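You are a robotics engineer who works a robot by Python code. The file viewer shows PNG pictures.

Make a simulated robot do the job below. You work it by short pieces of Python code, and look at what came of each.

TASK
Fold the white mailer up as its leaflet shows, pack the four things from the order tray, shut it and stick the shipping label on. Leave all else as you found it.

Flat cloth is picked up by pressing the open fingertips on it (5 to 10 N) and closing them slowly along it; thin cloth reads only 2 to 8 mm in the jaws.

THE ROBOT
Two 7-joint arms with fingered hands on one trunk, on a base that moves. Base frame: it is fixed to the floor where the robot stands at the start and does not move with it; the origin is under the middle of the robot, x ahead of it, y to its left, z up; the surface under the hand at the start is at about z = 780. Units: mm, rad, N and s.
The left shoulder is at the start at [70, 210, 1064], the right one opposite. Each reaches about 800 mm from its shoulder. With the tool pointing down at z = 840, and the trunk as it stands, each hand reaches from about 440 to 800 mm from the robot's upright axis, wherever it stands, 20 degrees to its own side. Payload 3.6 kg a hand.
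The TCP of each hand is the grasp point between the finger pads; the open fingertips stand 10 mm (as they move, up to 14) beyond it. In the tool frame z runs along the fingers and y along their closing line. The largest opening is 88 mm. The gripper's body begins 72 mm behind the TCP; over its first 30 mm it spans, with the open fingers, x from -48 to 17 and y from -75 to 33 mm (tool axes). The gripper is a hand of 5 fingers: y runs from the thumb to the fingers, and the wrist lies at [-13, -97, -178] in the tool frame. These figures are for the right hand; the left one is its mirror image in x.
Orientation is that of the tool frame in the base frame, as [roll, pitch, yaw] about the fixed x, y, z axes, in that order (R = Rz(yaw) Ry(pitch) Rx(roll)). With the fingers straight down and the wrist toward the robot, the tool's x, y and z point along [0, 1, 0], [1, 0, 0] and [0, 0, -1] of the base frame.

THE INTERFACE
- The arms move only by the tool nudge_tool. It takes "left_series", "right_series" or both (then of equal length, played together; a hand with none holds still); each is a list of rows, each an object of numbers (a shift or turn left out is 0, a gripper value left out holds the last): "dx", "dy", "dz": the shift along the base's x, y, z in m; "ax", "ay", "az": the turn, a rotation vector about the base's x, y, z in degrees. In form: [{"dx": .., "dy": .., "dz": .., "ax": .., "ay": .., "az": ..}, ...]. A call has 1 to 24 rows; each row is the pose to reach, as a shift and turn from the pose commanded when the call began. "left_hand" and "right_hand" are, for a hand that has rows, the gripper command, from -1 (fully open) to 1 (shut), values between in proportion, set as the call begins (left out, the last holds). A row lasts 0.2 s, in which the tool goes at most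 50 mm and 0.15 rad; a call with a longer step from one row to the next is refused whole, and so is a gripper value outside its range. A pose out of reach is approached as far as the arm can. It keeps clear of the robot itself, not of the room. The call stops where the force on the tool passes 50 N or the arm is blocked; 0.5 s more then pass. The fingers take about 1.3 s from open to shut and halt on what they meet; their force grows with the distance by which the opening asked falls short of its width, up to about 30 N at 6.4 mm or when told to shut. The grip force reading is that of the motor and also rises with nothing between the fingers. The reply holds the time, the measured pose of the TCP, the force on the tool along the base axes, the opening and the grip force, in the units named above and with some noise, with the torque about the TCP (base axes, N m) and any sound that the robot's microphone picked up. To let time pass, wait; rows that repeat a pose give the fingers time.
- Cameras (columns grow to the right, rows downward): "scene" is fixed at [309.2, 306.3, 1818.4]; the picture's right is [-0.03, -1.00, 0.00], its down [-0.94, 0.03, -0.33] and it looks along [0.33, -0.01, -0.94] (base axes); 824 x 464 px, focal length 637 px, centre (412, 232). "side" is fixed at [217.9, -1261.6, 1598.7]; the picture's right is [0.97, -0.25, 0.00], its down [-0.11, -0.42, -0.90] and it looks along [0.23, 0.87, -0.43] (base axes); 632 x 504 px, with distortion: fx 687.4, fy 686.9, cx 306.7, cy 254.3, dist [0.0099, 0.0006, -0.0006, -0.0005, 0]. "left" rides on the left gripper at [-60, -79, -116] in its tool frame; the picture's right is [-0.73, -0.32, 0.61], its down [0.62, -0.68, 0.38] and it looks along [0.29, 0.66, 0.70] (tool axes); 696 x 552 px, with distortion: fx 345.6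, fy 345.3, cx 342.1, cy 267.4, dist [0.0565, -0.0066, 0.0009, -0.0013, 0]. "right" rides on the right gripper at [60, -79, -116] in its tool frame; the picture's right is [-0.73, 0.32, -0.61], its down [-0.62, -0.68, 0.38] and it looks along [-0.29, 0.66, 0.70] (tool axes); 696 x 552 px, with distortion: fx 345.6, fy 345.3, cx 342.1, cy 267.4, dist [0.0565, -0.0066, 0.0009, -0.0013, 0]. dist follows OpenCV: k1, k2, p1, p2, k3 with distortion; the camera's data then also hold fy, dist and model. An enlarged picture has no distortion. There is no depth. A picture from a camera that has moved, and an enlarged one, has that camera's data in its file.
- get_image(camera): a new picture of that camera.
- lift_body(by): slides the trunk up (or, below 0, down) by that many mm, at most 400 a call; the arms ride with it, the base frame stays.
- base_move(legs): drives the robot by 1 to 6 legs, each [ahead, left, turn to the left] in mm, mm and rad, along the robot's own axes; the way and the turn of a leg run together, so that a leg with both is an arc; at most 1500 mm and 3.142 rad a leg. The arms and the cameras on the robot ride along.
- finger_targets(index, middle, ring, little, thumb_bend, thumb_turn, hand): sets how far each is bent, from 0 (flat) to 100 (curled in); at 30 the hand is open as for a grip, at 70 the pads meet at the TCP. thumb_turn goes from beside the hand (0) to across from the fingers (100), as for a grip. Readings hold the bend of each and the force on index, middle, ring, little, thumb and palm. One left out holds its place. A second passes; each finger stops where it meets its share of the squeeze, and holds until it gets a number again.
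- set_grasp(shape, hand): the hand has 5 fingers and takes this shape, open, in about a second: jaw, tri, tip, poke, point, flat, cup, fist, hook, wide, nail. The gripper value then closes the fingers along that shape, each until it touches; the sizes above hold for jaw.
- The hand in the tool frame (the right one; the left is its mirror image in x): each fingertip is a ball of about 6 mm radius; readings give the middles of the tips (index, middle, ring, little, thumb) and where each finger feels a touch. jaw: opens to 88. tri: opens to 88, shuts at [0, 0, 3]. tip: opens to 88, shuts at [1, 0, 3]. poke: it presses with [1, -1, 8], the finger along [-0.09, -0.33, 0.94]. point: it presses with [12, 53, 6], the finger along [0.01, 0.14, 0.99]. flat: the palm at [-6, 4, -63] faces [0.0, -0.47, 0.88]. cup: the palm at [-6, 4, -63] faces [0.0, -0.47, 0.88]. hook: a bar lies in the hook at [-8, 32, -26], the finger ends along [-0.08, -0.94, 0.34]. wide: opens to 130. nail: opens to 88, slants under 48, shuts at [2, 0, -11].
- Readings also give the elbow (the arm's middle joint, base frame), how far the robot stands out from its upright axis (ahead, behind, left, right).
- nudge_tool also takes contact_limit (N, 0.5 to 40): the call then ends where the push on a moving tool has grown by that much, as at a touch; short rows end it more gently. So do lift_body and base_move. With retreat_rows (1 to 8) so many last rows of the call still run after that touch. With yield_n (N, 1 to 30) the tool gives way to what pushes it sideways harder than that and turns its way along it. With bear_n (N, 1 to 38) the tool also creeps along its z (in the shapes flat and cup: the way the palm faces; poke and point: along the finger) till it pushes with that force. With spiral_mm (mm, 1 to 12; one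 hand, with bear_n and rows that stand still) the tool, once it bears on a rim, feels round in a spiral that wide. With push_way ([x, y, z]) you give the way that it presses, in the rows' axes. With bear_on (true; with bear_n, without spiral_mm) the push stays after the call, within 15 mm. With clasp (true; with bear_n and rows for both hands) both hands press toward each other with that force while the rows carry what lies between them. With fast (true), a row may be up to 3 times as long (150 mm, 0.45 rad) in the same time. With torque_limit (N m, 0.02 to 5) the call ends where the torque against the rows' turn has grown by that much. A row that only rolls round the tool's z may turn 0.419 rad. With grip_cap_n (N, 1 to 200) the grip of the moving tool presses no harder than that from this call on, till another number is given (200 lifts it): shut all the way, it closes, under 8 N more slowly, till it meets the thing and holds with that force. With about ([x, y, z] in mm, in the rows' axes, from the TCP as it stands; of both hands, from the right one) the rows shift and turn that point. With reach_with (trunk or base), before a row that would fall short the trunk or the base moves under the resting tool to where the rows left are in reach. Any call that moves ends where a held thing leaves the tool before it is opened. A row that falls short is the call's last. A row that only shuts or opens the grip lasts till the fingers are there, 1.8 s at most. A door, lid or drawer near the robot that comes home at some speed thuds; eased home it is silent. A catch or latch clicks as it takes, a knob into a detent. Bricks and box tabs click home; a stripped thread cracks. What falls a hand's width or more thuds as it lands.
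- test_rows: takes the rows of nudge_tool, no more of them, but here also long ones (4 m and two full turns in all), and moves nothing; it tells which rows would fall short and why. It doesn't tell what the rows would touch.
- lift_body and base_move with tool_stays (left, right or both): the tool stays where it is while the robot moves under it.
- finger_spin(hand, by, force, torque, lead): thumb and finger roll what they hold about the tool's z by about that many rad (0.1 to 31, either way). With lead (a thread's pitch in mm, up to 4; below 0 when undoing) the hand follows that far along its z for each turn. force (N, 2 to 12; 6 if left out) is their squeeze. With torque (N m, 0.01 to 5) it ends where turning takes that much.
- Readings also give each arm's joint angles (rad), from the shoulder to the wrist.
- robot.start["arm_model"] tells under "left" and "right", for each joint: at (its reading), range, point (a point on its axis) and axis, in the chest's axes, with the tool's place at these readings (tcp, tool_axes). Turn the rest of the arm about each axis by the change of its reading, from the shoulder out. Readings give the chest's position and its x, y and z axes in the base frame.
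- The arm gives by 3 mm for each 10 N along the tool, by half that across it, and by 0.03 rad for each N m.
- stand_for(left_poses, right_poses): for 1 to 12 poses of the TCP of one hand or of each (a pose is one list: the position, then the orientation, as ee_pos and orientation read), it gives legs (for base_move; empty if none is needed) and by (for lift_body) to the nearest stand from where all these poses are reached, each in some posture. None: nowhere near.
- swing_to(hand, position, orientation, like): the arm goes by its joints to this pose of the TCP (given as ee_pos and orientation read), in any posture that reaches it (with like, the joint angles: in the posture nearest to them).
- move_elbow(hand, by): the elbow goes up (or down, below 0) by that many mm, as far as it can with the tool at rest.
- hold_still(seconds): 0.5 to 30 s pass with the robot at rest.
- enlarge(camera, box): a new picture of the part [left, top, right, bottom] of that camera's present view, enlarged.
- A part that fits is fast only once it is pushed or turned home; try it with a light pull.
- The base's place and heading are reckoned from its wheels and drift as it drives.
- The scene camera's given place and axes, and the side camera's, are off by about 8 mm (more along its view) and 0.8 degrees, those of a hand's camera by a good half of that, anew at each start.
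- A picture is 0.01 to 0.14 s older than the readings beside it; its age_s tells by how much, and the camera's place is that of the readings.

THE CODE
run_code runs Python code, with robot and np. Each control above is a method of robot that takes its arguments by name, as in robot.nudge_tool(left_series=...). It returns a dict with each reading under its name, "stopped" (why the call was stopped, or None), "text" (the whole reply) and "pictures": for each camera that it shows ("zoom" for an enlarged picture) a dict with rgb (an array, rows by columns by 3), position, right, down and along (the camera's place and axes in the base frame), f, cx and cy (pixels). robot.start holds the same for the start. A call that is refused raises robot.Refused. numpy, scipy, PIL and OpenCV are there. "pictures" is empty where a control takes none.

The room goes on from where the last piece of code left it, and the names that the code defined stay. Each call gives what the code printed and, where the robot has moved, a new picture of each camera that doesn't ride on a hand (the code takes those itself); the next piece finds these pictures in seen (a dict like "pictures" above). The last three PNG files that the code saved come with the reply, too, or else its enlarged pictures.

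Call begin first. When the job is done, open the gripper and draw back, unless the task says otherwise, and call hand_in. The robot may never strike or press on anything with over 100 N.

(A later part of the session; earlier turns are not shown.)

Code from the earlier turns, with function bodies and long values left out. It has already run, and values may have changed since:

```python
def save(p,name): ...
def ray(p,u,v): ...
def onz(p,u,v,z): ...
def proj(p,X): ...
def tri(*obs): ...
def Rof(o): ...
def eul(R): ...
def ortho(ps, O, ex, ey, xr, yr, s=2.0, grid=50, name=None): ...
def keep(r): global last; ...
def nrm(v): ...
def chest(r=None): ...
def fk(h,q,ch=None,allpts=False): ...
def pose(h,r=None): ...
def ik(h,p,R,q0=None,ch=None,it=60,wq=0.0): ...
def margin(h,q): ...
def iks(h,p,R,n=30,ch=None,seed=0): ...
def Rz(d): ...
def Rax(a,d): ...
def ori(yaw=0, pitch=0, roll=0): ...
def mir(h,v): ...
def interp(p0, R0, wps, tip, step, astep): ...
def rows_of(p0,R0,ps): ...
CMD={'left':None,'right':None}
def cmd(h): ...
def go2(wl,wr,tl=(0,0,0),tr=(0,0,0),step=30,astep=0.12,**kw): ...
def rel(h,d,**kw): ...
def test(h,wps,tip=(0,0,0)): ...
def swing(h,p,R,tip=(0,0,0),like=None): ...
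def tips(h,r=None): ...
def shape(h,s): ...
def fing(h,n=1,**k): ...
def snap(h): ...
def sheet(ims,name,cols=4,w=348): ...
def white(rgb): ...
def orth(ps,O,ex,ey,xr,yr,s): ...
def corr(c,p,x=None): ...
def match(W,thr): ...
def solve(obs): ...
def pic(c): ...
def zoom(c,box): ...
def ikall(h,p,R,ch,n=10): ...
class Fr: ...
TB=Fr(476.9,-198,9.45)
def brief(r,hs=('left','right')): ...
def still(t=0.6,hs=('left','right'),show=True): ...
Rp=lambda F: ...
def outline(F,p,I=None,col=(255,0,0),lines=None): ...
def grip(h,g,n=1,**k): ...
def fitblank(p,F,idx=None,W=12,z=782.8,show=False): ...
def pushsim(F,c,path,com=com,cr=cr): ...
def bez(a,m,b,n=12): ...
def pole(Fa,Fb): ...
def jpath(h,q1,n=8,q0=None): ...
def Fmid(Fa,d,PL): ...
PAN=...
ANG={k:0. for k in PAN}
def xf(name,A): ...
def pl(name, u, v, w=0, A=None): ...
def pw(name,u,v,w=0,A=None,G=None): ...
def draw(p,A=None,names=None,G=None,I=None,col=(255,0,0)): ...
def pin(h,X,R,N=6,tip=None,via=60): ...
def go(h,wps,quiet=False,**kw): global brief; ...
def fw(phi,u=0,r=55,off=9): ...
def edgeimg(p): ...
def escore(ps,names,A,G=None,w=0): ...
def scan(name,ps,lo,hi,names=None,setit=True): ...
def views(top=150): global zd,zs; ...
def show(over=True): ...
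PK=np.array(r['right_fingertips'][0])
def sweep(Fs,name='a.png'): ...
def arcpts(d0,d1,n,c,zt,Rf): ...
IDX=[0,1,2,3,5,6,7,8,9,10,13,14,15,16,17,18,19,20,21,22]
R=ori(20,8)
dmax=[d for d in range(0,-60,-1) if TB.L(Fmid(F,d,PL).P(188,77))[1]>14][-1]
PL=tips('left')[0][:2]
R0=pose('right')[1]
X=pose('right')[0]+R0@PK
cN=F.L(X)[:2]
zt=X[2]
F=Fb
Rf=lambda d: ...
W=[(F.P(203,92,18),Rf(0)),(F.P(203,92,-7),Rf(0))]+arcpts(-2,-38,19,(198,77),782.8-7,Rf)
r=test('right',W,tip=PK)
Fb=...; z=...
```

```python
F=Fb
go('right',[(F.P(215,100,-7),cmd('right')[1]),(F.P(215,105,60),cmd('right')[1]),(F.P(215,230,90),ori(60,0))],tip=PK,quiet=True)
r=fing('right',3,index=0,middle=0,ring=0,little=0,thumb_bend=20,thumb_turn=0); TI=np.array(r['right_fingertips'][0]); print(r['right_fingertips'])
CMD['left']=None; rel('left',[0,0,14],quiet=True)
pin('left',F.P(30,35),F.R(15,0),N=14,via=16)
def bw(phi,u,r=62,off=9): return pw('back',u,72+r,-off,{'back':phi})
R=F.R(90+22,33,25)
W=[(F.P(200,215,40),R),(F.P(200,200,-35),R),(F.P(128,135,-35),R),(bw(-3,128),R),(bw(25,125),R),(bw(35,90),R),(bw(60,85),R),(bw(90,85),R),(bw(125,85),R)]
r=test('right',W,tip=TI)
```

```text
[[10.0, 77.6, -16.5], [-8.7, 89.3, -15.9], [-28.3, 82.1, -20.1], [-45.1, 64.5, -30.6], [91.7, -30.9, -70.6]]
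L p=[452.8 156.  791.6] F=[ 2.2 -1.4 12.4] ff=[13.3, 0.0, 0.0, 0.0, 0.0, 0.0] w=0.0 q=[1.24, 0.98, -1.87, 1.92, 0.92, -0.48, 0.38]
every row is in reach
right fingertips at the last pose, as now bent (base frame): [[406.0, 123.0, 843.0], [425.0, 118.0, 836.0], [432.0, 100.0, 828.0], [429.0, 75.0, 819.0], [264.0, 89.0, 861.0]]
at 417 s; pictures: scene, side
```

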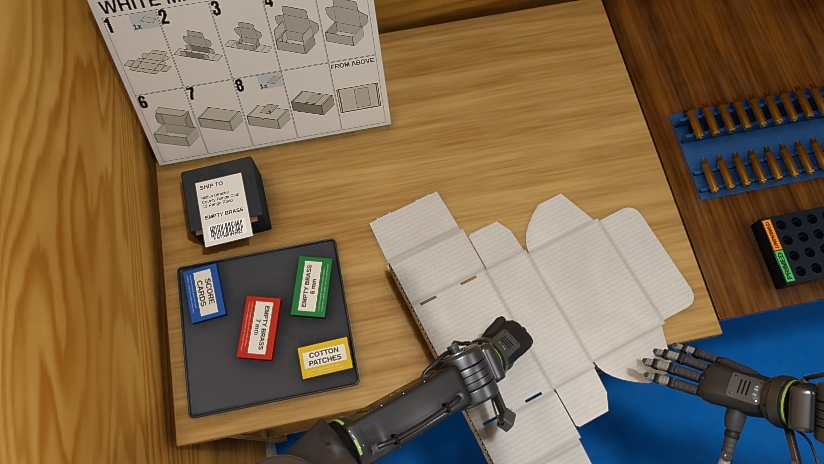

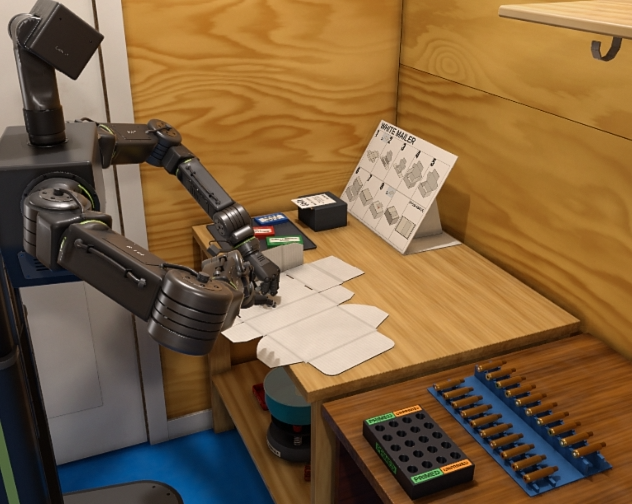

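```python
z=zoom('scene',[330,100,740,464]); F=fitblank(z,F,W=12,idx=IDX); print(TB.L(F.o))
R=F.R(90+15,34,0)
go('right',[(F.P(225,225,50),R),(F.P(225,200,-35),R),(F.P(135,138,-35),R)],tip=TI,step=15); print(TB.L(tips('right')))
go('right',[(F.P(135,138,-8),R),(F.P(135,138,11),R)],tip=TI,step=4); r=still(); print(r.get('right_touch'),TB.L(tips('right')))
views(); scan('back',[zs,zd],0,40,['back','lid','tuck','duL','beL']); show()
```

```text
Fr(466.6,198.5,-64.97) 16 res 0.31
[-392.8   54.9    0. ]
R p=[366.8 -27.7 690.4] F=[-1.1 -0.5  0.9] ff=[0.0, 0.0, 0.0, 0.0, 0.0, 0.1] w=131.7 q=[0.16, 0.67, -1.26, 1.74, -1.27, -0.43, 1.83]
[[-223.7  -37.4  -30.6]
 [-211.9  -19.9  -29.6]
 [-190.8  -17.1  -30. ]
 [-165.9  -26.2  -31. ]
 [-232.2 -183.1  -51. ]]
R p=[366.5 -27.4 736.1] F=[-1.4  0.  -3. ] ff=[0.6, 3.3, 0.1, 0.1, 0.0, 0.1] w=132.4 q=[0.24, 0.76, -1.31, 1.93, -0.99, -0.51, 1.59]
L p=[451.5 157.  787.3] F=[ 2.9 -1.9 11.8] ff=[12.3, 0.0, 0.0, 0.0, 0.1, 0.0] w=0.0 q=[1.24, 0.98, -1.88, 1.91, 0.91, -0.48, 0.37]
R p=[366.1 -27.3 735.7] F=[-0.4 -1.3 -2.5] ff=[0.9, 3.2, 0.0, 0.1, 0.0, 0.0] w=130.2 q=[0.23, 0.76, -1.31, 1.93, -1.0, -0.5, 1.6]
[[14.6, 86.1, -19.1], [-6.9, 91.7, -23.6], None, None, None] [[-224.2  -39.3   13.4]
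 [-210.7  -20.4   16.9]
 [-192.5  -18.1   14.6]
 [-166.2  -26.6   14. ]
 [-232.9 -183.5   -5.2]]
back [(37, 85), (9, 60), (17, 54)]
at 425 s; pictures: scene, side, a.png, b.png
```

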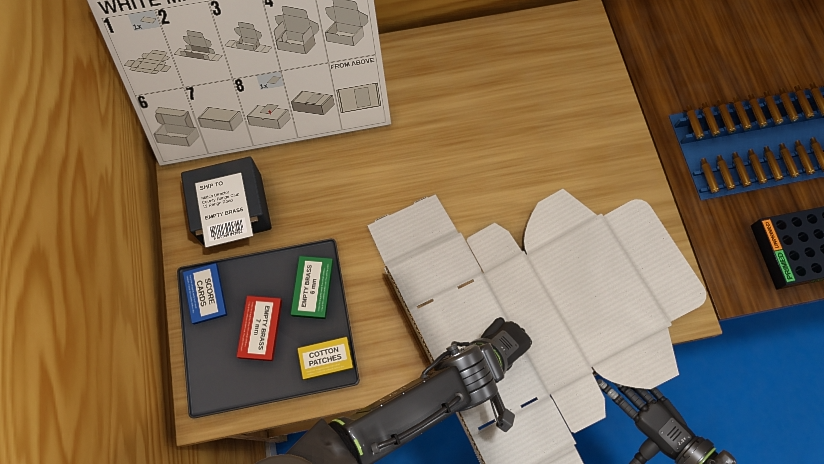

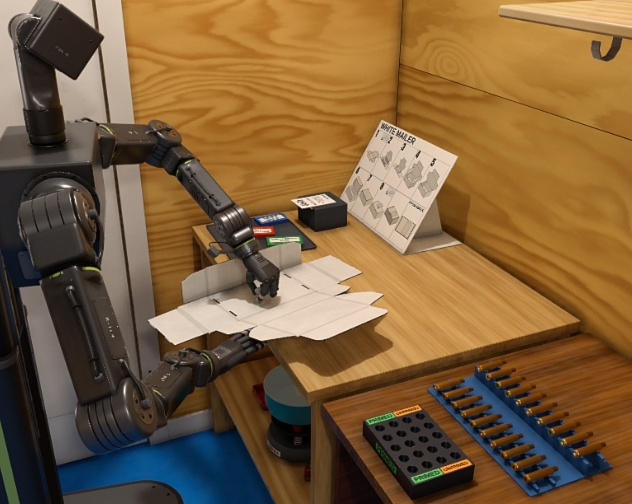

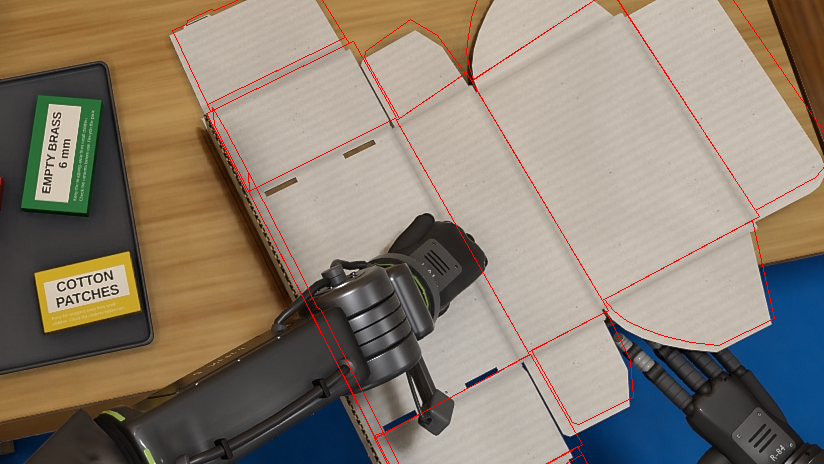

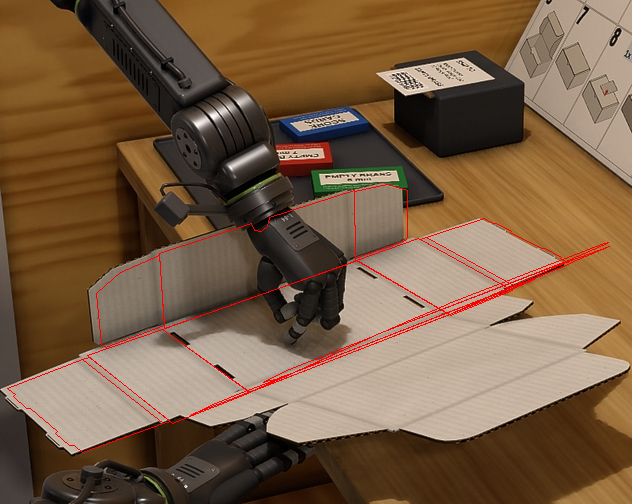

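```python
go('right',[(F.P(132,134,8),R),(F.P(95,132,10),R)],tip=TI,step=3,contact_limit=7); r=still(); print(r.get('right_touch'),F.L(tips('right')))
Rb=lambda ph:F.R(90+15+ph*0.08,34-ph*0.05,max(0,ph-25)*0.5)
go('right',[(bw(ph,90,62),Rb(ph)) for ph in (25,32,40,48,55)],tip=TI,step=5); r=still(); print(r.get('right_touch'),F.L(tips('right')))
views(); F=fitblank(zs,F,W=14,idx=[0,1,2,3,5,6,7,8]); scan('back',[zs,zd],30,70,['back','lid','tuck','duL','beL']); show()
```

```text
R p=[399.9  -6.9 735.1] F=[-0.3 -1.1 -1.5] ff=[0.0, 1.9, 0.0, 0.0, 0.1, 0.1] w=129.4 q=[0.33, 0.67, -1.33, 1.84, -0.9, -0.49, 1.56]
L p=[451.  158.6 787.8] F=[ 1.7 -0.3 15. ] ff=[14.4, 0.0, 0.0, 0.0, 0.0, 0.1] w=0.0 q=[1.24, 0.98, -1.88, 1.91, 0.92, -0.48, 0.37]
R p=[399.7  -5.3 734.9] F=[ 0.6 -0.8 -2.1] ff=[0.5, 2.4, 0.0, 0.1, 0.0, 0.1] w=132.6 q=[0.33, 0.67, -1.33, 1.84, -0.89, -0.49, 1.55]
[[14.2, 85.7, -28.4], [-5.2, 84.9, -37.0], None, None, None] [[ 94.6 132.2  16.3]
 [ 82.  146.1  20.3]
 [ 84.5 169.2  13.5]
 [ 99.6 190.5  13.3]
 [232.8  84.2  -6.1]]
R p=[389.5  18.2 772.7] F=[ 3.  -1.1 -2.9] ff=[4.2, 0.0, 0.1, 0.1, 0.0, 0.0] w=130.8 q=[0.48, 0.72, -1.4, 1.93, -0.54, -0.39, 1.54]
L p=[451.5 159.5 787.2] F=[-0.2  1.4 15.5] ff=[15.3, 0.0, 0.0, 0.0, 0.1, 0.0] w=0.0 q=[1.24, 0.98, -1.88, 1.92, 0.92, -0.48, 0.37]
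R p=[387.4  17.1 774.5] F=[ 1.2 -1.9 -2.9] ff=[2.6, 0.0, 0.0, 0.0, 0.0, 0.0] w=133.0 q=[0.47, 0.72, -1.4, 1.94, -0.55, -0.39, 1.54]
[[11.1, 83.7, -24.9], None, None, None, None] [[ 91.  120.1  50.2]
 [ 76.5 131.4  46.3]
 [ 78.  151.5  41.1]
 [ 91.6 173.5  37.4]
 [233.1  78.8  58.6]]
Fr(458.3,207.2,-66.28) 3 res 0.1
back [(47, 125), (36, 105), (52, 59)]
at 433 s; pictures: scene, side, a.png, b.png
```

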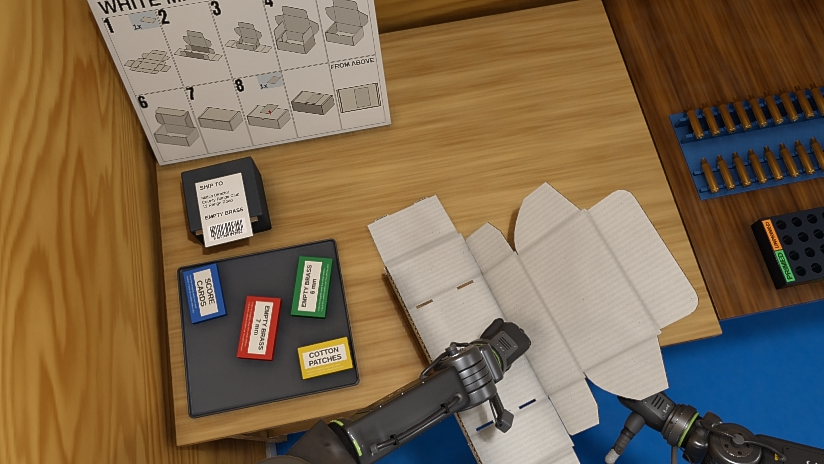

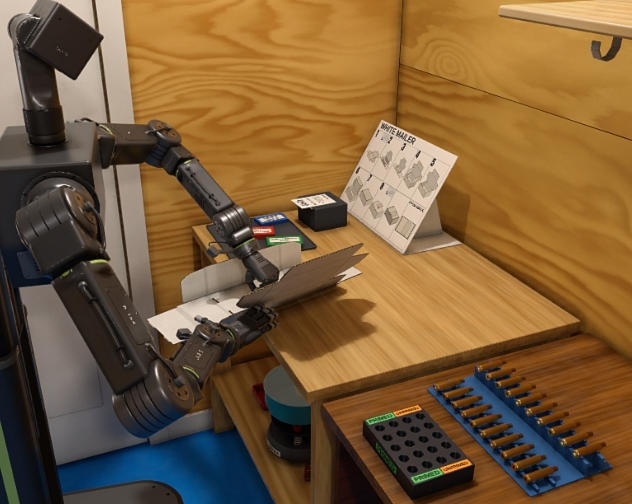

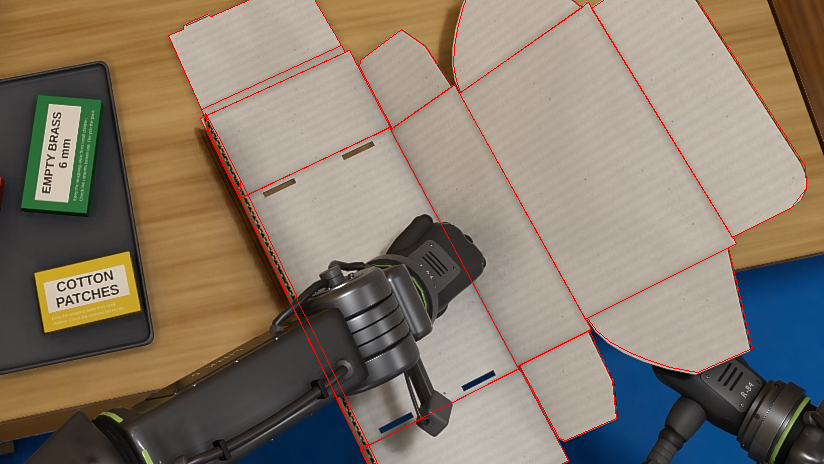

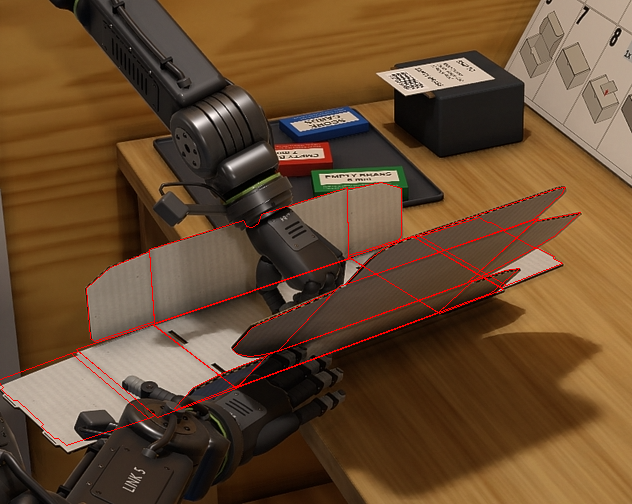

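```python
print(F.L(tips('left')[0]))
go('right',[(bw(ph,90,62),Rb(ph)) for ph in (55,62,70)],tip=TI,step=5,quiet=True); r=still()
go('right',[(bw(ph,90,62),Rb(ph)) for ph in (60,50,40,32)],tip=TI,step=5,quiet=True); r=still(hs=('right',))
CMD['left']=None; rel('left',[0,0,10],step=3,quiet=True)
pin('left',F.P(15,-14),F.R(8,0),N=14,via=16)
views(); F=fitblank(zs,F,W=14,idx=[0,1,2,3,5,6,7,8]); scan('back',[zs,zd],25,60,['back','lid','tuck','duL','beL']); show(); print(F.L(tips('left')))
```

```text
[32.  32.4  7.7]
L p=[450.9 160.4 786.3] F=[-1.2  0.2 14.7] ff=[13.9, 0.1, 0.0, 0.0, 0.1, 0.0] w=0.0 q=[1.24, 0.98, -1.88, 1.91, 0.92, -0.47, 0.37]
R p=[367.2  42.7 786.5] F=[ 3.1 -2.3 -0.1] ff=[9.7, 0.0, 0.0, 0.0, 0.1, 0.0] w=129.9 q=[0.45, 0.69, -1.39, 1.98, -0.48, -0.41, 1.57]
R p=[388.9  11.  751.5] F=[ 0.7  0.  -1.1] ff=[1.2, 0.0, 0.1, 0.0, 0.1, 0.0] w=131.4 q=[0.4, 0.68, -1.39, 1.91, -0.74, -0.53, 1.49]
L p=[441.  214.1 792.6] F=[ 0.6 -0.9 11.5] ff=[13.9, 0.0, 0.1, 0.0, 0.0, 0.0] w=0.0 q=[1.39, 1.1, -2.05, 1.87, 1.48, -0.35, -0.31]
Fr(458.0,213.2,-69.04) 4 res 0.13
back [(33, 383), (57, 0), (51, -3)]
[[ 17.6  -6.4   7.6]
 [  9.5 -11.2  48.5]
 [ -4.6 -16.4  56.2]
 [-13.4 -19.4  61.8]
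 [ 20.2  -8.8  43.7]]
at 446 s; pictures: scene, side, a.png, b.png
```

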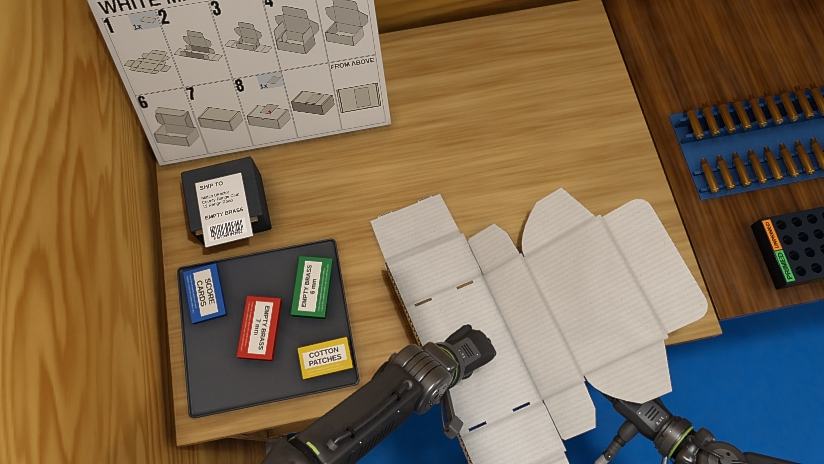

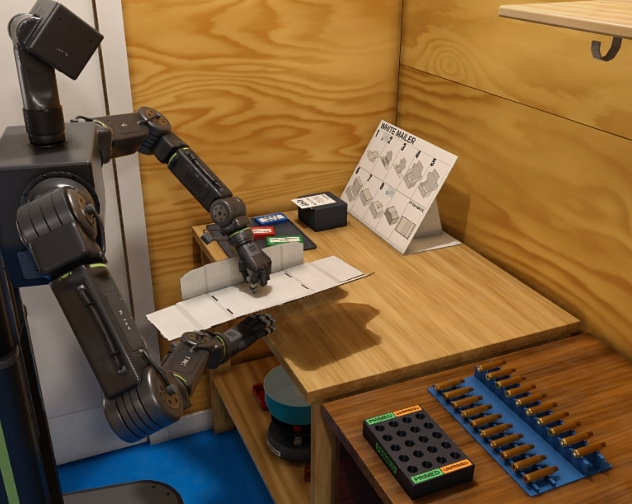

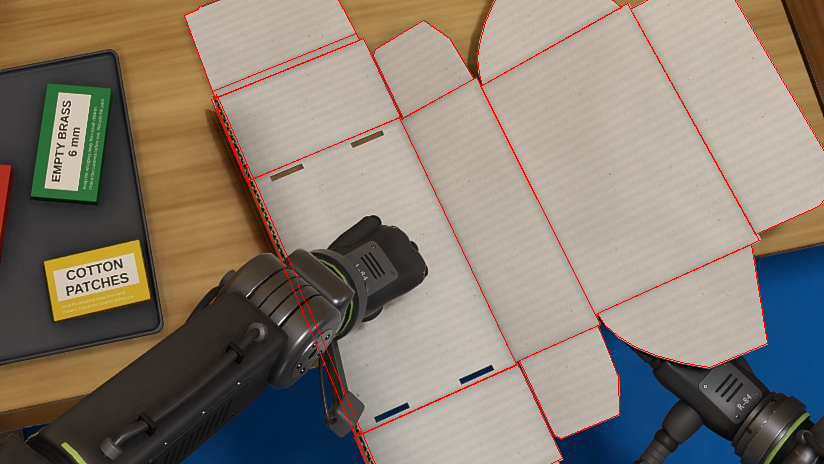

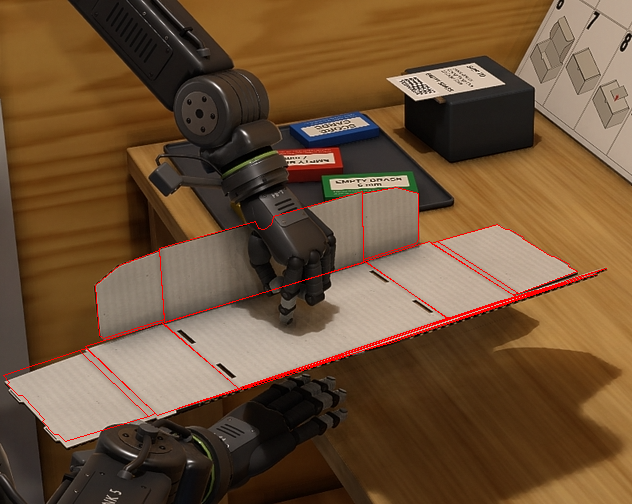

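```python
CMD['left']=None; rel('left',[0,0,10],step=3,quiet=True)
pin('left',F.P(20,-17),F.R(5,0),N=16,via=16); print(F.L(tips('left')[0]),TB.L(tips('left')[0]))
Rb=lambda ph:F.R(90+17+ph*0.08,32-ph*0.07,max(0,ph-25)*0.45)
go('right',[(bw(30,80,62,12),Rb(30)),(bw(30,35,62,12),Rb(30))],tip=TI,step=6,quiet=True)
go('right',[(bw(ph,35,62),Rb(ph)) for ph in (40,50,60,70,80,90,100)],tip=TI,step=5,quiet=True); r=still(); print(r.get('right_touch'),r.get('left_touch'))
views(); F=fitblank(zs,F,W=14,idx=[0,1,2,3,5,6,7,8]); scan('back',[zs,zd],80,115,['back','lid','tuck','duL','duR','beL','beR']); show(); print(F.L(tips('left')[0]))
```

```text
L p=[434.9 224.5 791.5] F=[ 1.  -2.6 12.9] ff=[16.4, 0.1, 0.0, 0.0, 0.0, 0.0] w=0.0 q=[1.35, 1.13, -2.01, 1.85, 1.72, -0.4, -0.66]
[ 19.5 -18.5   6. ] [-423.    26.1    6. ]
L p=[433.7 228.9 788.2] F=[-4.1  4.2 19.6] ff=[18.7, 0.1, 0.0, 0.1, 0.0, 0.1] w=0.0 q=[1.35, 1.13, -2.0, 1.84, 1.72, -0.41, -0.67]
R p=[392.8 102.7 800.6] F=[-0.1 -2.2 -0.5] ff=[2.5, 0.1, 0.0, 0.0, 0.1, 0.0] w=135.9 q=[0.7, 0.53, -1.51, 1.82, -0.05, -0.34, 1.51]
[[6.4, 85.7, -21.1], None, None, None, None] [[-6.4, -6.8, 5.1], None, None, None, None]
Fr(450.5,225.7,-69.80) 2 res 0.0
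back [(102, 147), (94, 32), (80, 23)]
[ 19.4 -17.7   6.6]
at 460 s; pictures: scene, side, a.png, b.png
```

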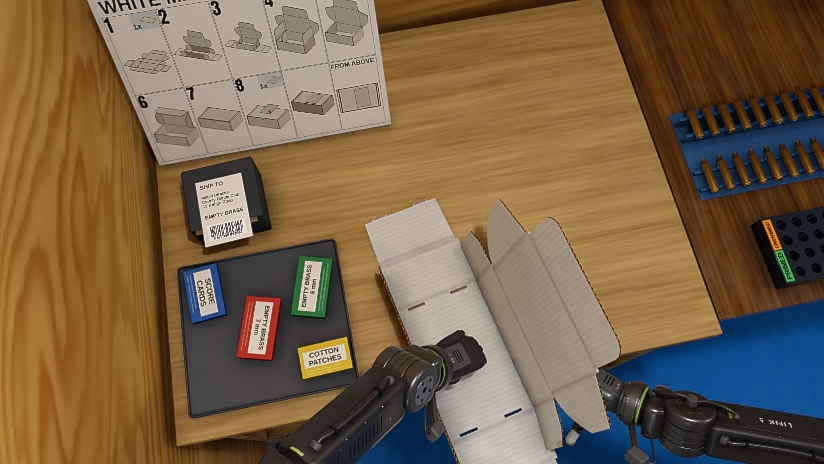

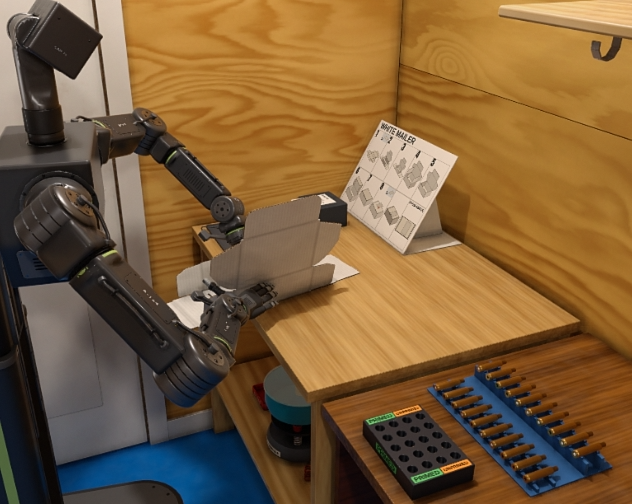

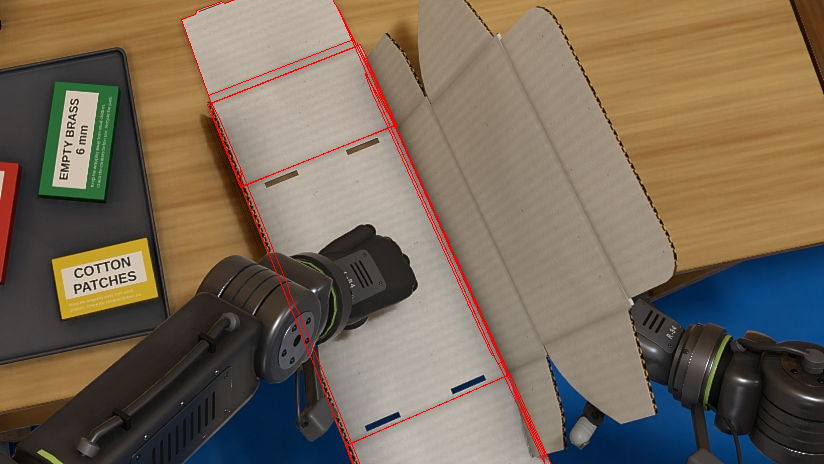

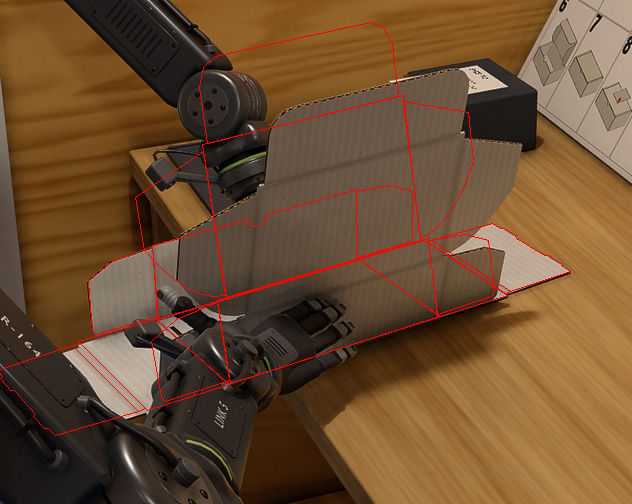

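```python
LID=['back','lid','tuck','duL','duR','beL']
def fitF(ps,names,G=None,rng=(12,12,3)):
    from scipy.optimize import minimize
    G=G or F; best=None
    f=lambda x:-escore(ps,names,{},Fr(*x))
    x=np.array([G.o[0],G.o[1],G.th]); fx=f(x)
    for st in (4,2,1,0.5):
        for it in range(8):
            c=[x+np.array([a,b,t*0.25])*st for a in(-1,0,1) for b in(-1,0,1) for t in(-1,0,1)]
            v=[f(y) for y in c]; i=int(np.argmin(v))
            if v[i]<fx-1e-6: x,fx=c[i],v[i]
            else: break
    G=Fr(*x); print(G); return G
scan('back',[zs,zd],60,95,LID)
for ph in (100,110):
    go('right',[(bw(p_,35,62),Rb(p_)) for p_ in (ph-8,ph)],tip=TI,step=4,quiet=True); r=still(); print(r.get('right_touch'),r.get('left_touch'))
    views(); F=fitblank(zs,F,W=14,idx=[0,1,2,3,5,6,7,8]); scan('back',[zs,zd],ph-25,ph+5,LID);  print(F.L(tips('left')[0]),F.L(tips('right')[0]))
show()
```

```text
back [(76, 250), (61, 78), (94, 15)]
L p=[432.7 229.6 791. ] F=[-6.1  7.7 21.7] ff=[21.3, 0.1, 0.1, 0.0, 0.0, 0.1] w=0.0 q=[1.35, 1.14, -2.0, 1.84, 1.73, -0.41, -0.67]
R p=[383.4 115.7 799.5] F=[ 1.3 -2.5 -0.1] ff=[2.6, 0.1, 0.1, 0.0, 0.0, 0.0] w=131.4 q=[0.65, 0.49, -1.49, 1.82, -0.08, -0.38, 1.51]
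[[13.9, 84.2, -20.6], None, None, None, None] [[-4.9, -0.6, 8.0], None, None, None, None]
Fr(450.3,225.4,-69.93) 2 res 0.16
back [(101, 169), (94, 124), (76, -91)]
[ 18.2 -13.    7. ] [32.3 72.6 67.5]
L p=[434.  227.1 789.8] F=[-1.1  2.2 17.8] ff=[17.8, 0.0, 0.1, 0.0, 0.0, 0.0] w=0.0 q=[1.35, 1.13, -2.0, 1.84, 1.72, -0.4, -0.66]
R p=[379.1 125.7 802.7] F=[ 0.7 -1.8  1.4] ff=[2.9, 0.1, 0.1, 0.0, 0.1, 0.1] w=135.6 q=[0.66, 0.47, -1.49, 1.8, -0.04, -0.33, 1.52]
[[2.9, 77.0, -13.1], None, None, None, None] [[-5.5, -2.1, 7.0], None, None, None, None]
Fr(450.3,225.4,-69.93) 2 res 0.0
back [(102, 187), (93, 23), (113, -25)]
[ 18.  -10.    7.4] [32.9 67.3 57. ]
at 465 s; pictures: scene, side, a.png, b.png
```

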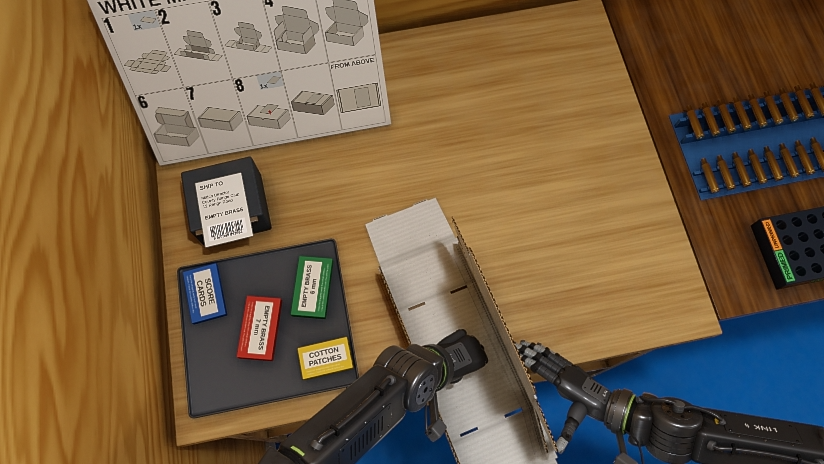

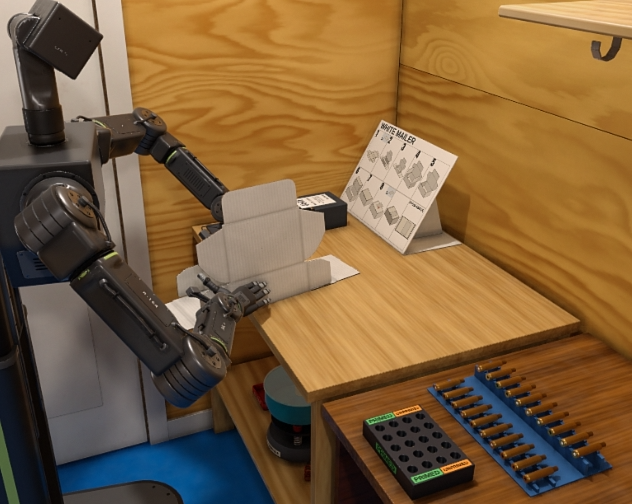

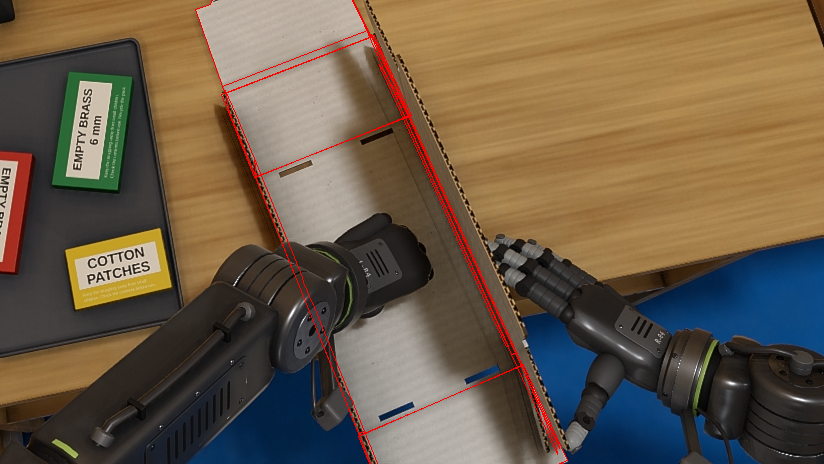

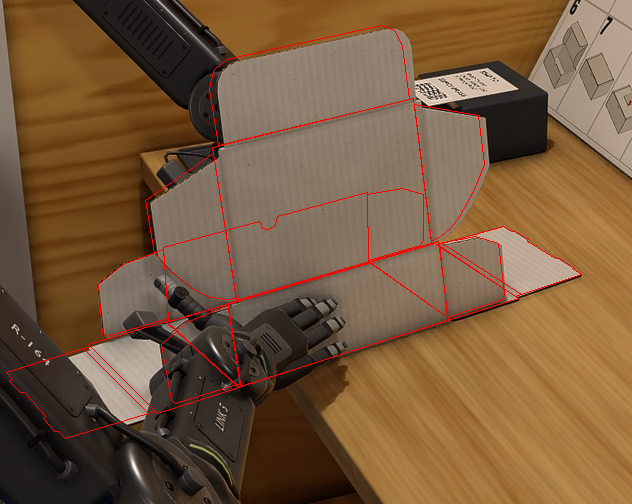

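```python
Rc=F.R(90+36,22,40)
for ph in (120,128):
    go('right',[(bw(ph-8,35,62),Rc),(bw(ph,35,62),Rc)],tip=TI,step=4,astep=0.05,quiet=True); r=still(); print(r.get('right_touch'),r.get('left_touch'))
    views(); F=fitblank(zs,F,W=14,idx=[0,1,2,3,5,6,7,8]); scan('back',[zd],104,130,LID);  print(F.L(tips('left')[0]),F.L(tips('right')))
show()
```

```text
L p=[433.5 228.4 791. ] F=[-2.5  6.1 19. ] ff=[20.3, 0.0, 0.1, 0.0, 0.0, 0.1] w=0.0 q=[1.35, 1.14, -2.0, 1.85, 1.72, -0.41, -0.66]
R p=[380.5 125.7 802. ] F=[ 0.2 -2.6  1.1] ff=[1.3, 0.3, 0.0, 0.0, 0.1, 0.0] w=132.2 q=[0.94, 0.45, -1.75, 1.69, 0.18, -0.09, 1.53]
[[11.5, 83.8, -19.2], None, None, None, None] [[-5.5, 0.3, 8.2], None, None, None, None]
fit failed
back [(112, 121)]
[ 16.5 -10.3   6.4] [[ 29.7  50.1  67.3]
 [ 13.   58.2  53.3]
 [ 13.5  72.8  38.7]
 [ 19.9  96.9  29.4]
 [165.5  73.5 118.4]]
L p=[432.5 229.1 792.7] F=[-5.1  8.5 22.4] ff=[22.8, 1.3, 0.1, 0.0, 0.1, 0.1] w=0.0 q=[1.35, 1.14, -2.0, 1.85, 1.73, -0.41, -0.67]
R p=[377.8 130.9 797.8] F=[ 1.4 -3.2  1.9] ff=[0.0, 5.7, 0.1, 0.1, 0.0, 0.0] w=132.3 q=[0.92, 0.43, -1.74, 1.67, 0.18, -0.1, 1.52]
[None, [-8.4, 88.3, -12.4], None, None, None] [[-4.4, 4.4, 9.4], [7.7, 32.3, -69.9], None, None, None]
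fit failed
back [(120, 139), (106, 5)]
[16.6 -7.7  7.2] [[ 31.2  44.3  59.3]
 [ 16.2  49.9  46.4]
 [ 14.4  67.8  34.7]
 [ 21.   91.9  25.4]
 [166.6  66.8 114.1]]
at 471 s; pictures: scene, side, a.png, b.png
```

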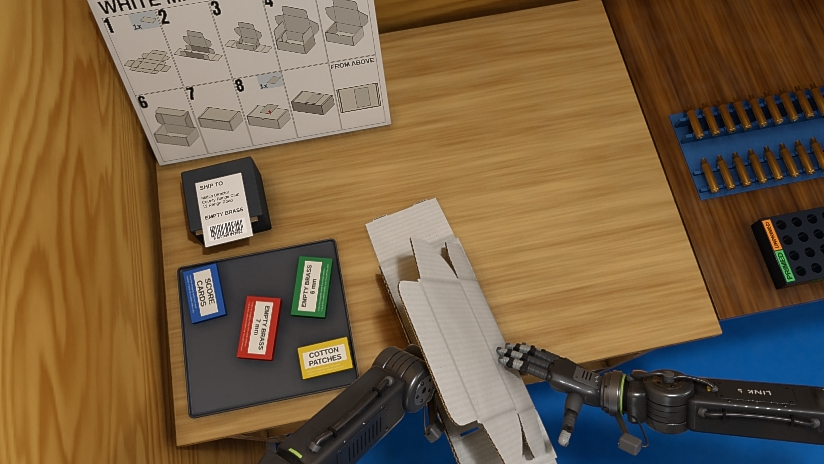

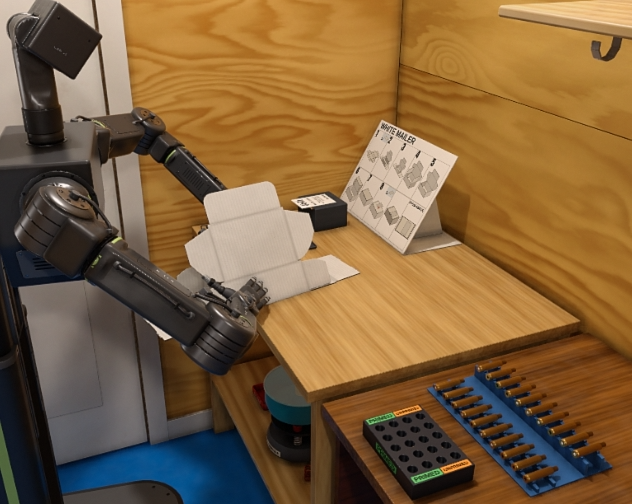

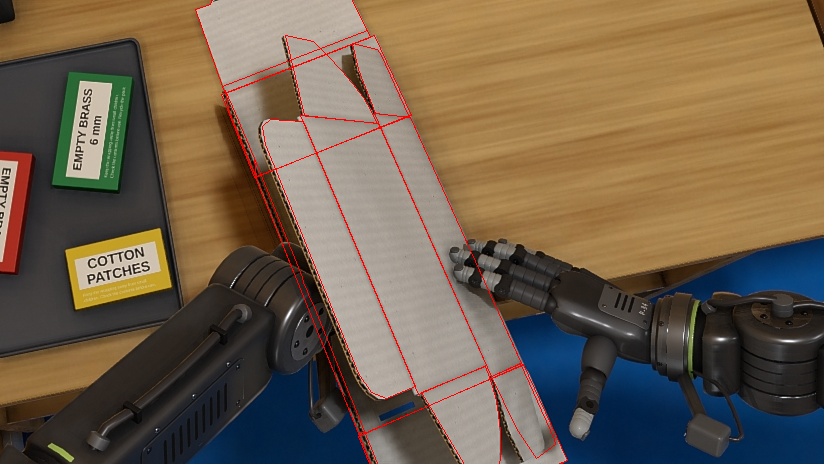

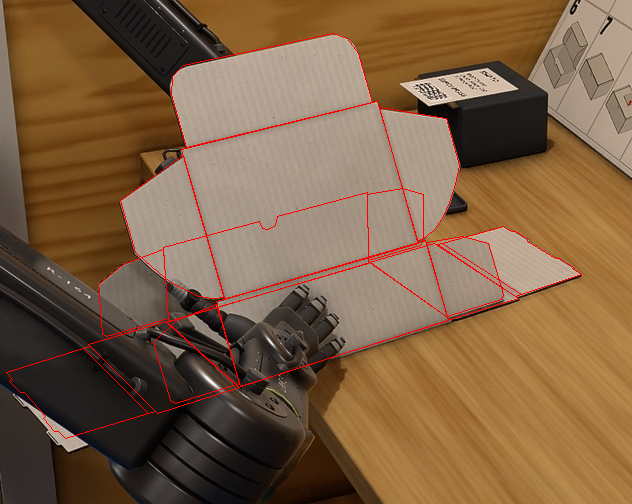

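```python
go('right',[(bw(ph,35,62),Rc) for ph in (115,105,95,85,72)],tip=TI,step=4,quiet=True); r=still()
go('right',[(F.P(120,170,90),Rc),(F.P(150,260,130),F.R(120,10,20))],tip=TI,step=20,quiet=True)
views(); F=fitblank(zs,F,W=14,idx=[0,1,2,3,5,6,7,8]); scan('back',[zd,zs],75,98,LID); scan('beR',[zd,zs],-10,50);scan('duR',[zd,zs],-10,30); scan('siR',[zd],-20,10,['siR','inR'])
show()
```

```text
L p=[432.  228.3 790.6] F=[-3.1  5.  19. ] ff=[19.1, 0.1, 0.0, 0.0, 0.0, 0.1] w=0.0 q=[1.35, 1.14, -2.0, 1.85, 1.73, -0.41, -0.67]
R p=[396.6  76.6 799.9] F=[-0.2 -0.   0.1] ff=[0.0, 0.0, 0.1, 0.0, 0.1, 0.1] w=132.3 q=[1.01, 0.56, -1.81, 1.69, 0.22, 0.03, 1.52]
Fr(450.8,224.8,-69.77) 4 res 0.11
back [(87, 180), (80, 38), (98, 24)]
beR [(12, 21), (7, 16), (-5, 1)]
duR [(1, 30), (20, 1)]
siR [(-3, 39), (10, 12), (-18, -21)]
at 479 s; pictures: scene, side, a.png, b.png
```

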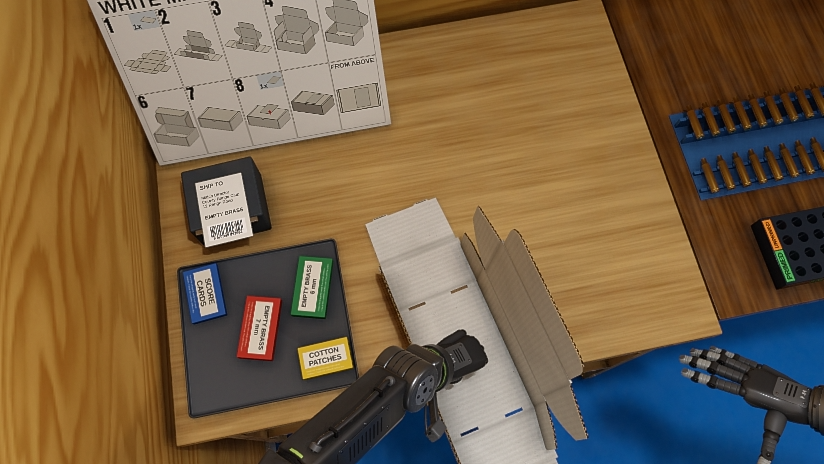

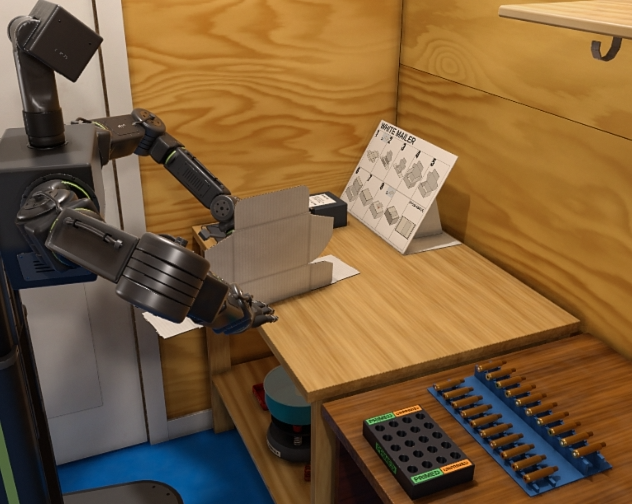

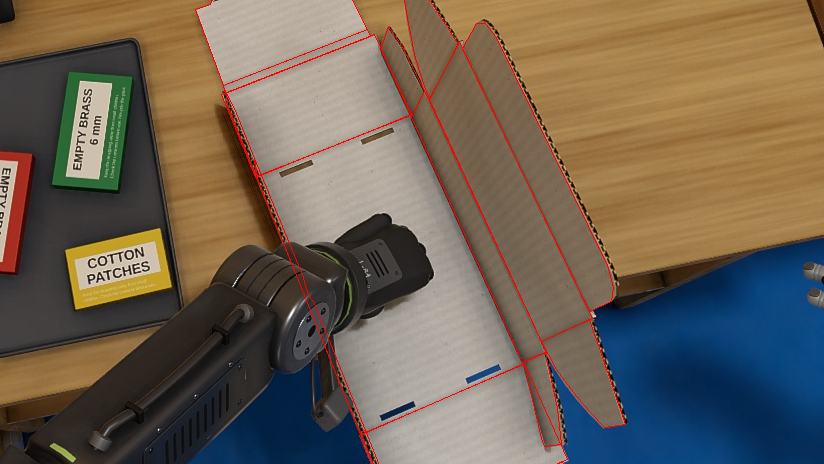

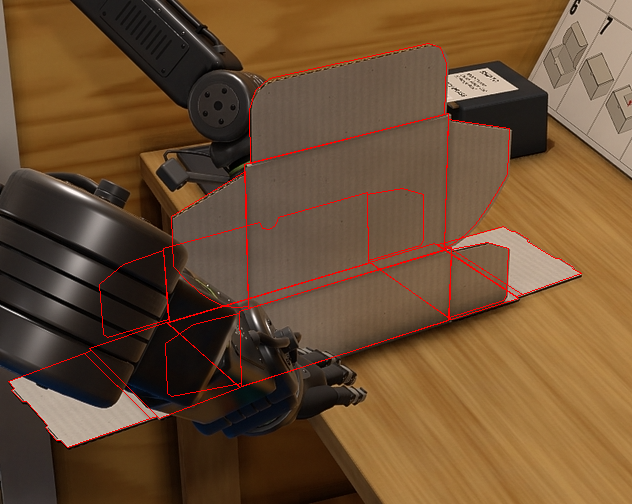

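```python
ANG.update(siR=0,duR=0)
go('right',([430,-270,1000],ori(30,0)),quiet=True)
CMD['left']=None; rel('left',[0,0,12],step=3,quiet=True)
go('left',[(F.P(10,-15,120),F.R(5,0)),(F.P(-10,-73,130),F.R(0,0))],quiet=True)
shape('left','jaw'); grip('left',-0.1); r=grip('left',-0.1); print(r['left_fingertips'])
views(); F=fitblank(zs,F,W=14,idx=[0,1,2,3,5,6,7,8])
go('left',[(F.P(-15,-73.5,110),F.R(0,0)),(F.P(-15,-73.5,52),F.R(0,0))],step=10)
r=grip('left',1,grip_cap_n=12); r=still(hs=('left',)); print(r['left_grasp_force'],r['left_fingertips'],r.get('left_touch'))
c1=TB.P(-285,52); F1=Fr(c1[0],c1[1],9.45)
def lerpF(A,B,t,s=None): o=A.o+(B.o-A.o)*t; return Fr(o[0],o[1],A.th+(B.th-A.th)*(t if s is None else s))
Fs=[lerpF(F,F1,min(1,t*1.5),t) for t in np.linspace(0,1,17)]
for G in Fs[::2]:
    T=TB.L([pw(n,u,v,0,None,G) for n in PAN for u,v in PAN[n][3]]); print(G,T[:,0].min().round(),T[:,0].max().round())
test('left',[(G.P(-15,-73.5,53),G.R()) for G in Fs])
```

```text
[[-5.3, 29.8, 3.4], [9.0, 31.3, 3.6], [22.8, 31.8, 0.2], [34.1, 28.0, -8.8], [-0.1, -31.0, 2.5]]
Fr(454.7,218.5,-69.89) 3 res 0.04
L p=[442.4 293.2 833.1] F=[ 0.8 -0.6 -0.2] ff=[0.1, 0.0, 0.0, 0.0, 0.0, 0.0] w=47.8 q=[1.41, 1.27, -1.91, 1.76, 2.07, -0.68, -1.11]
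L p=[442.4 293.3 832.8] F=[-0.6 -0.   0.1] ff=[6.4, 2.3, 1.2, 0.8, 10.8, 0.1] w=0.1 q=[1.41, 1.27, -1.91, 1.76, 2.07, -0.68, -1.11]
12.5 [[-4.9, 2.9, 4.1], [8.9, 2.3, 3.1], [22.5, 2.2, 0.1], [36.6, 0.0, -9.9], [0.2, -7.1, 1.6]] [[-4.5, -0.5, 3.8], [8.9, -1.0, 2.6], [23.1, -1.4, -0.1], [36.7, -3.9, -9.1], [0.2, -4.6, 1.8]]
Fr(454.7,218.5,-69.89) -530.0 -299.0
Fr(459.7,194.7,-59.97) -548.0 -232.0
Fr(464.7,170.9,-50.06) -562.0 -170.0
Fr(469.7,147.2,-40.14) -570.0 -113.0
Fr(474.7,123.4,-30.22) -571.0 -64.0
Fr(479.7,99.6,-20.30) -564.0 -22.0
Fr(481.4,91.7,-10.39) -566.0 -4.0
Fr(481.4,91.7,-0.47) -567.0 -3.0
Fr(481.4,91.7,9.45) -563.0 -8.0
every row is in reach
left fingertips at the last pose, as now bent (base frame): [[410.0, 91.0, 831.0], [408.0, 104.0, 832.0], [404.0, 118.0, 835.0], [400.0, 130.0, 845.0], [398.0, 93.0, 833.0]]
at 494 s; pictures: scene, side, 470_zoom.png, 471_zoom.png
```

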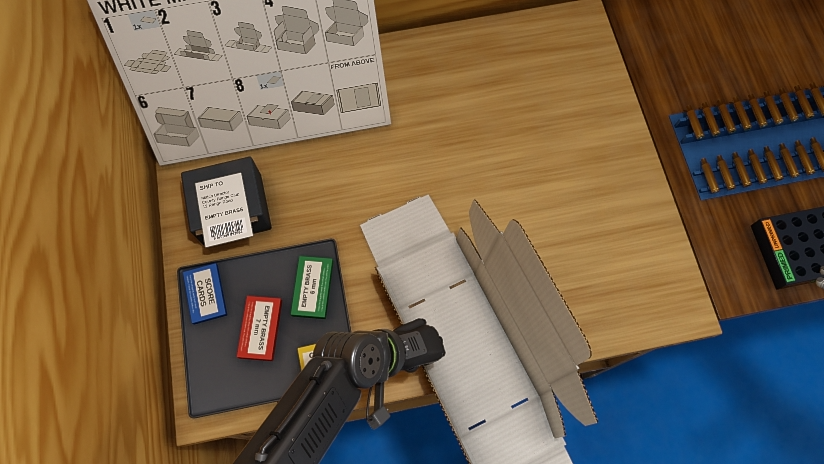

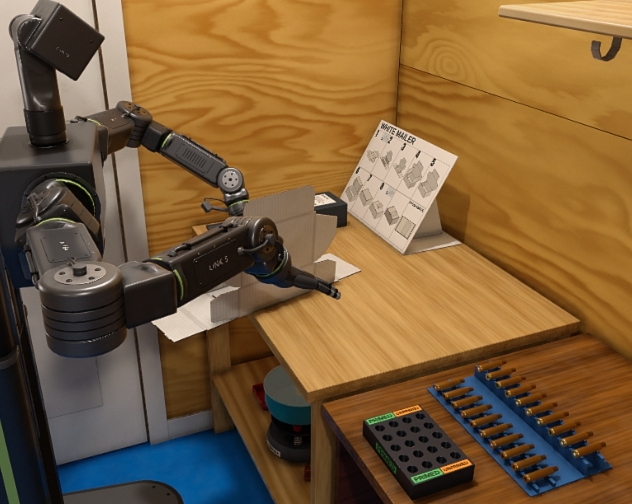

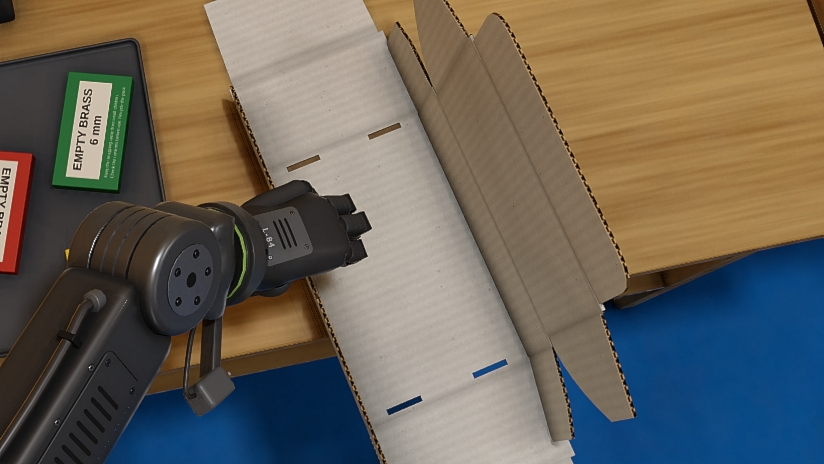

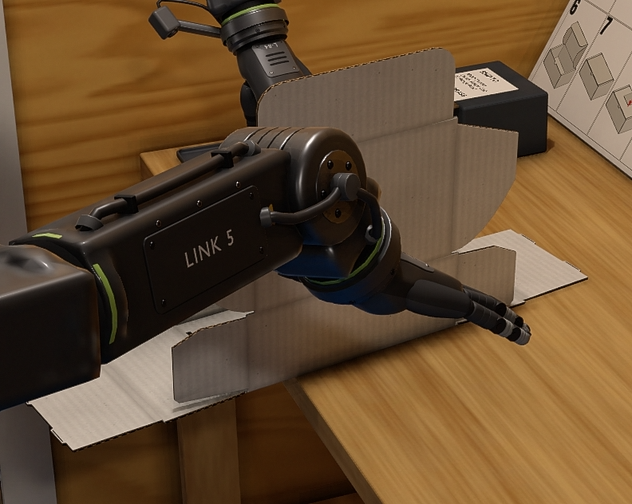

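```python
go('left',[(G.P(-15,-73.5,53),G.R()) for G in Fs[:9]],step=8,astep=0.05); 
z=zoom('scene',[330,160,740,464]); G=fitblank(z,Fs[8],W=25,idx=[0,1,2,3,5,6,7,8])
if abs(G.th-Fs[8].th)<8:
    go('left',[(G.P(-15,-73.5,53),G.R()) for G in Fs[9:]],step=8,astep=0.05); F=F1
    views(); F=fitblank(zs,F,W=20,idx=[0,1,2,3,5,6,7,8]); show()
```

```text
L p=[417.8 173.8 834.5] F=[ 0.1 -0.3 -0.2] ff=[6.6, 2.2, 0.9, 0.5, 10.2, 0.0] w=0.1 q=[1.26, 1.13, -1.83, 2.23, 0.55, -0.78, 0.98]
Fr(478.0,129.3,-26.34) 7 res 0.36
L p=[406.5  93.7 834.3] F=[ 0.1 -0.2  0.5] ff=[6.4, 2.7, 1.4, 0.6, 10.9, 0.1] w=0.1 q=[1.57, 0.51, -2.22, 2.24, 0.54, -1.42, 2.2]
Fr(480.8,96.3,12.52) 6 res 0.18
at 502 s; pictures: scene, side, a.png, b.png
```

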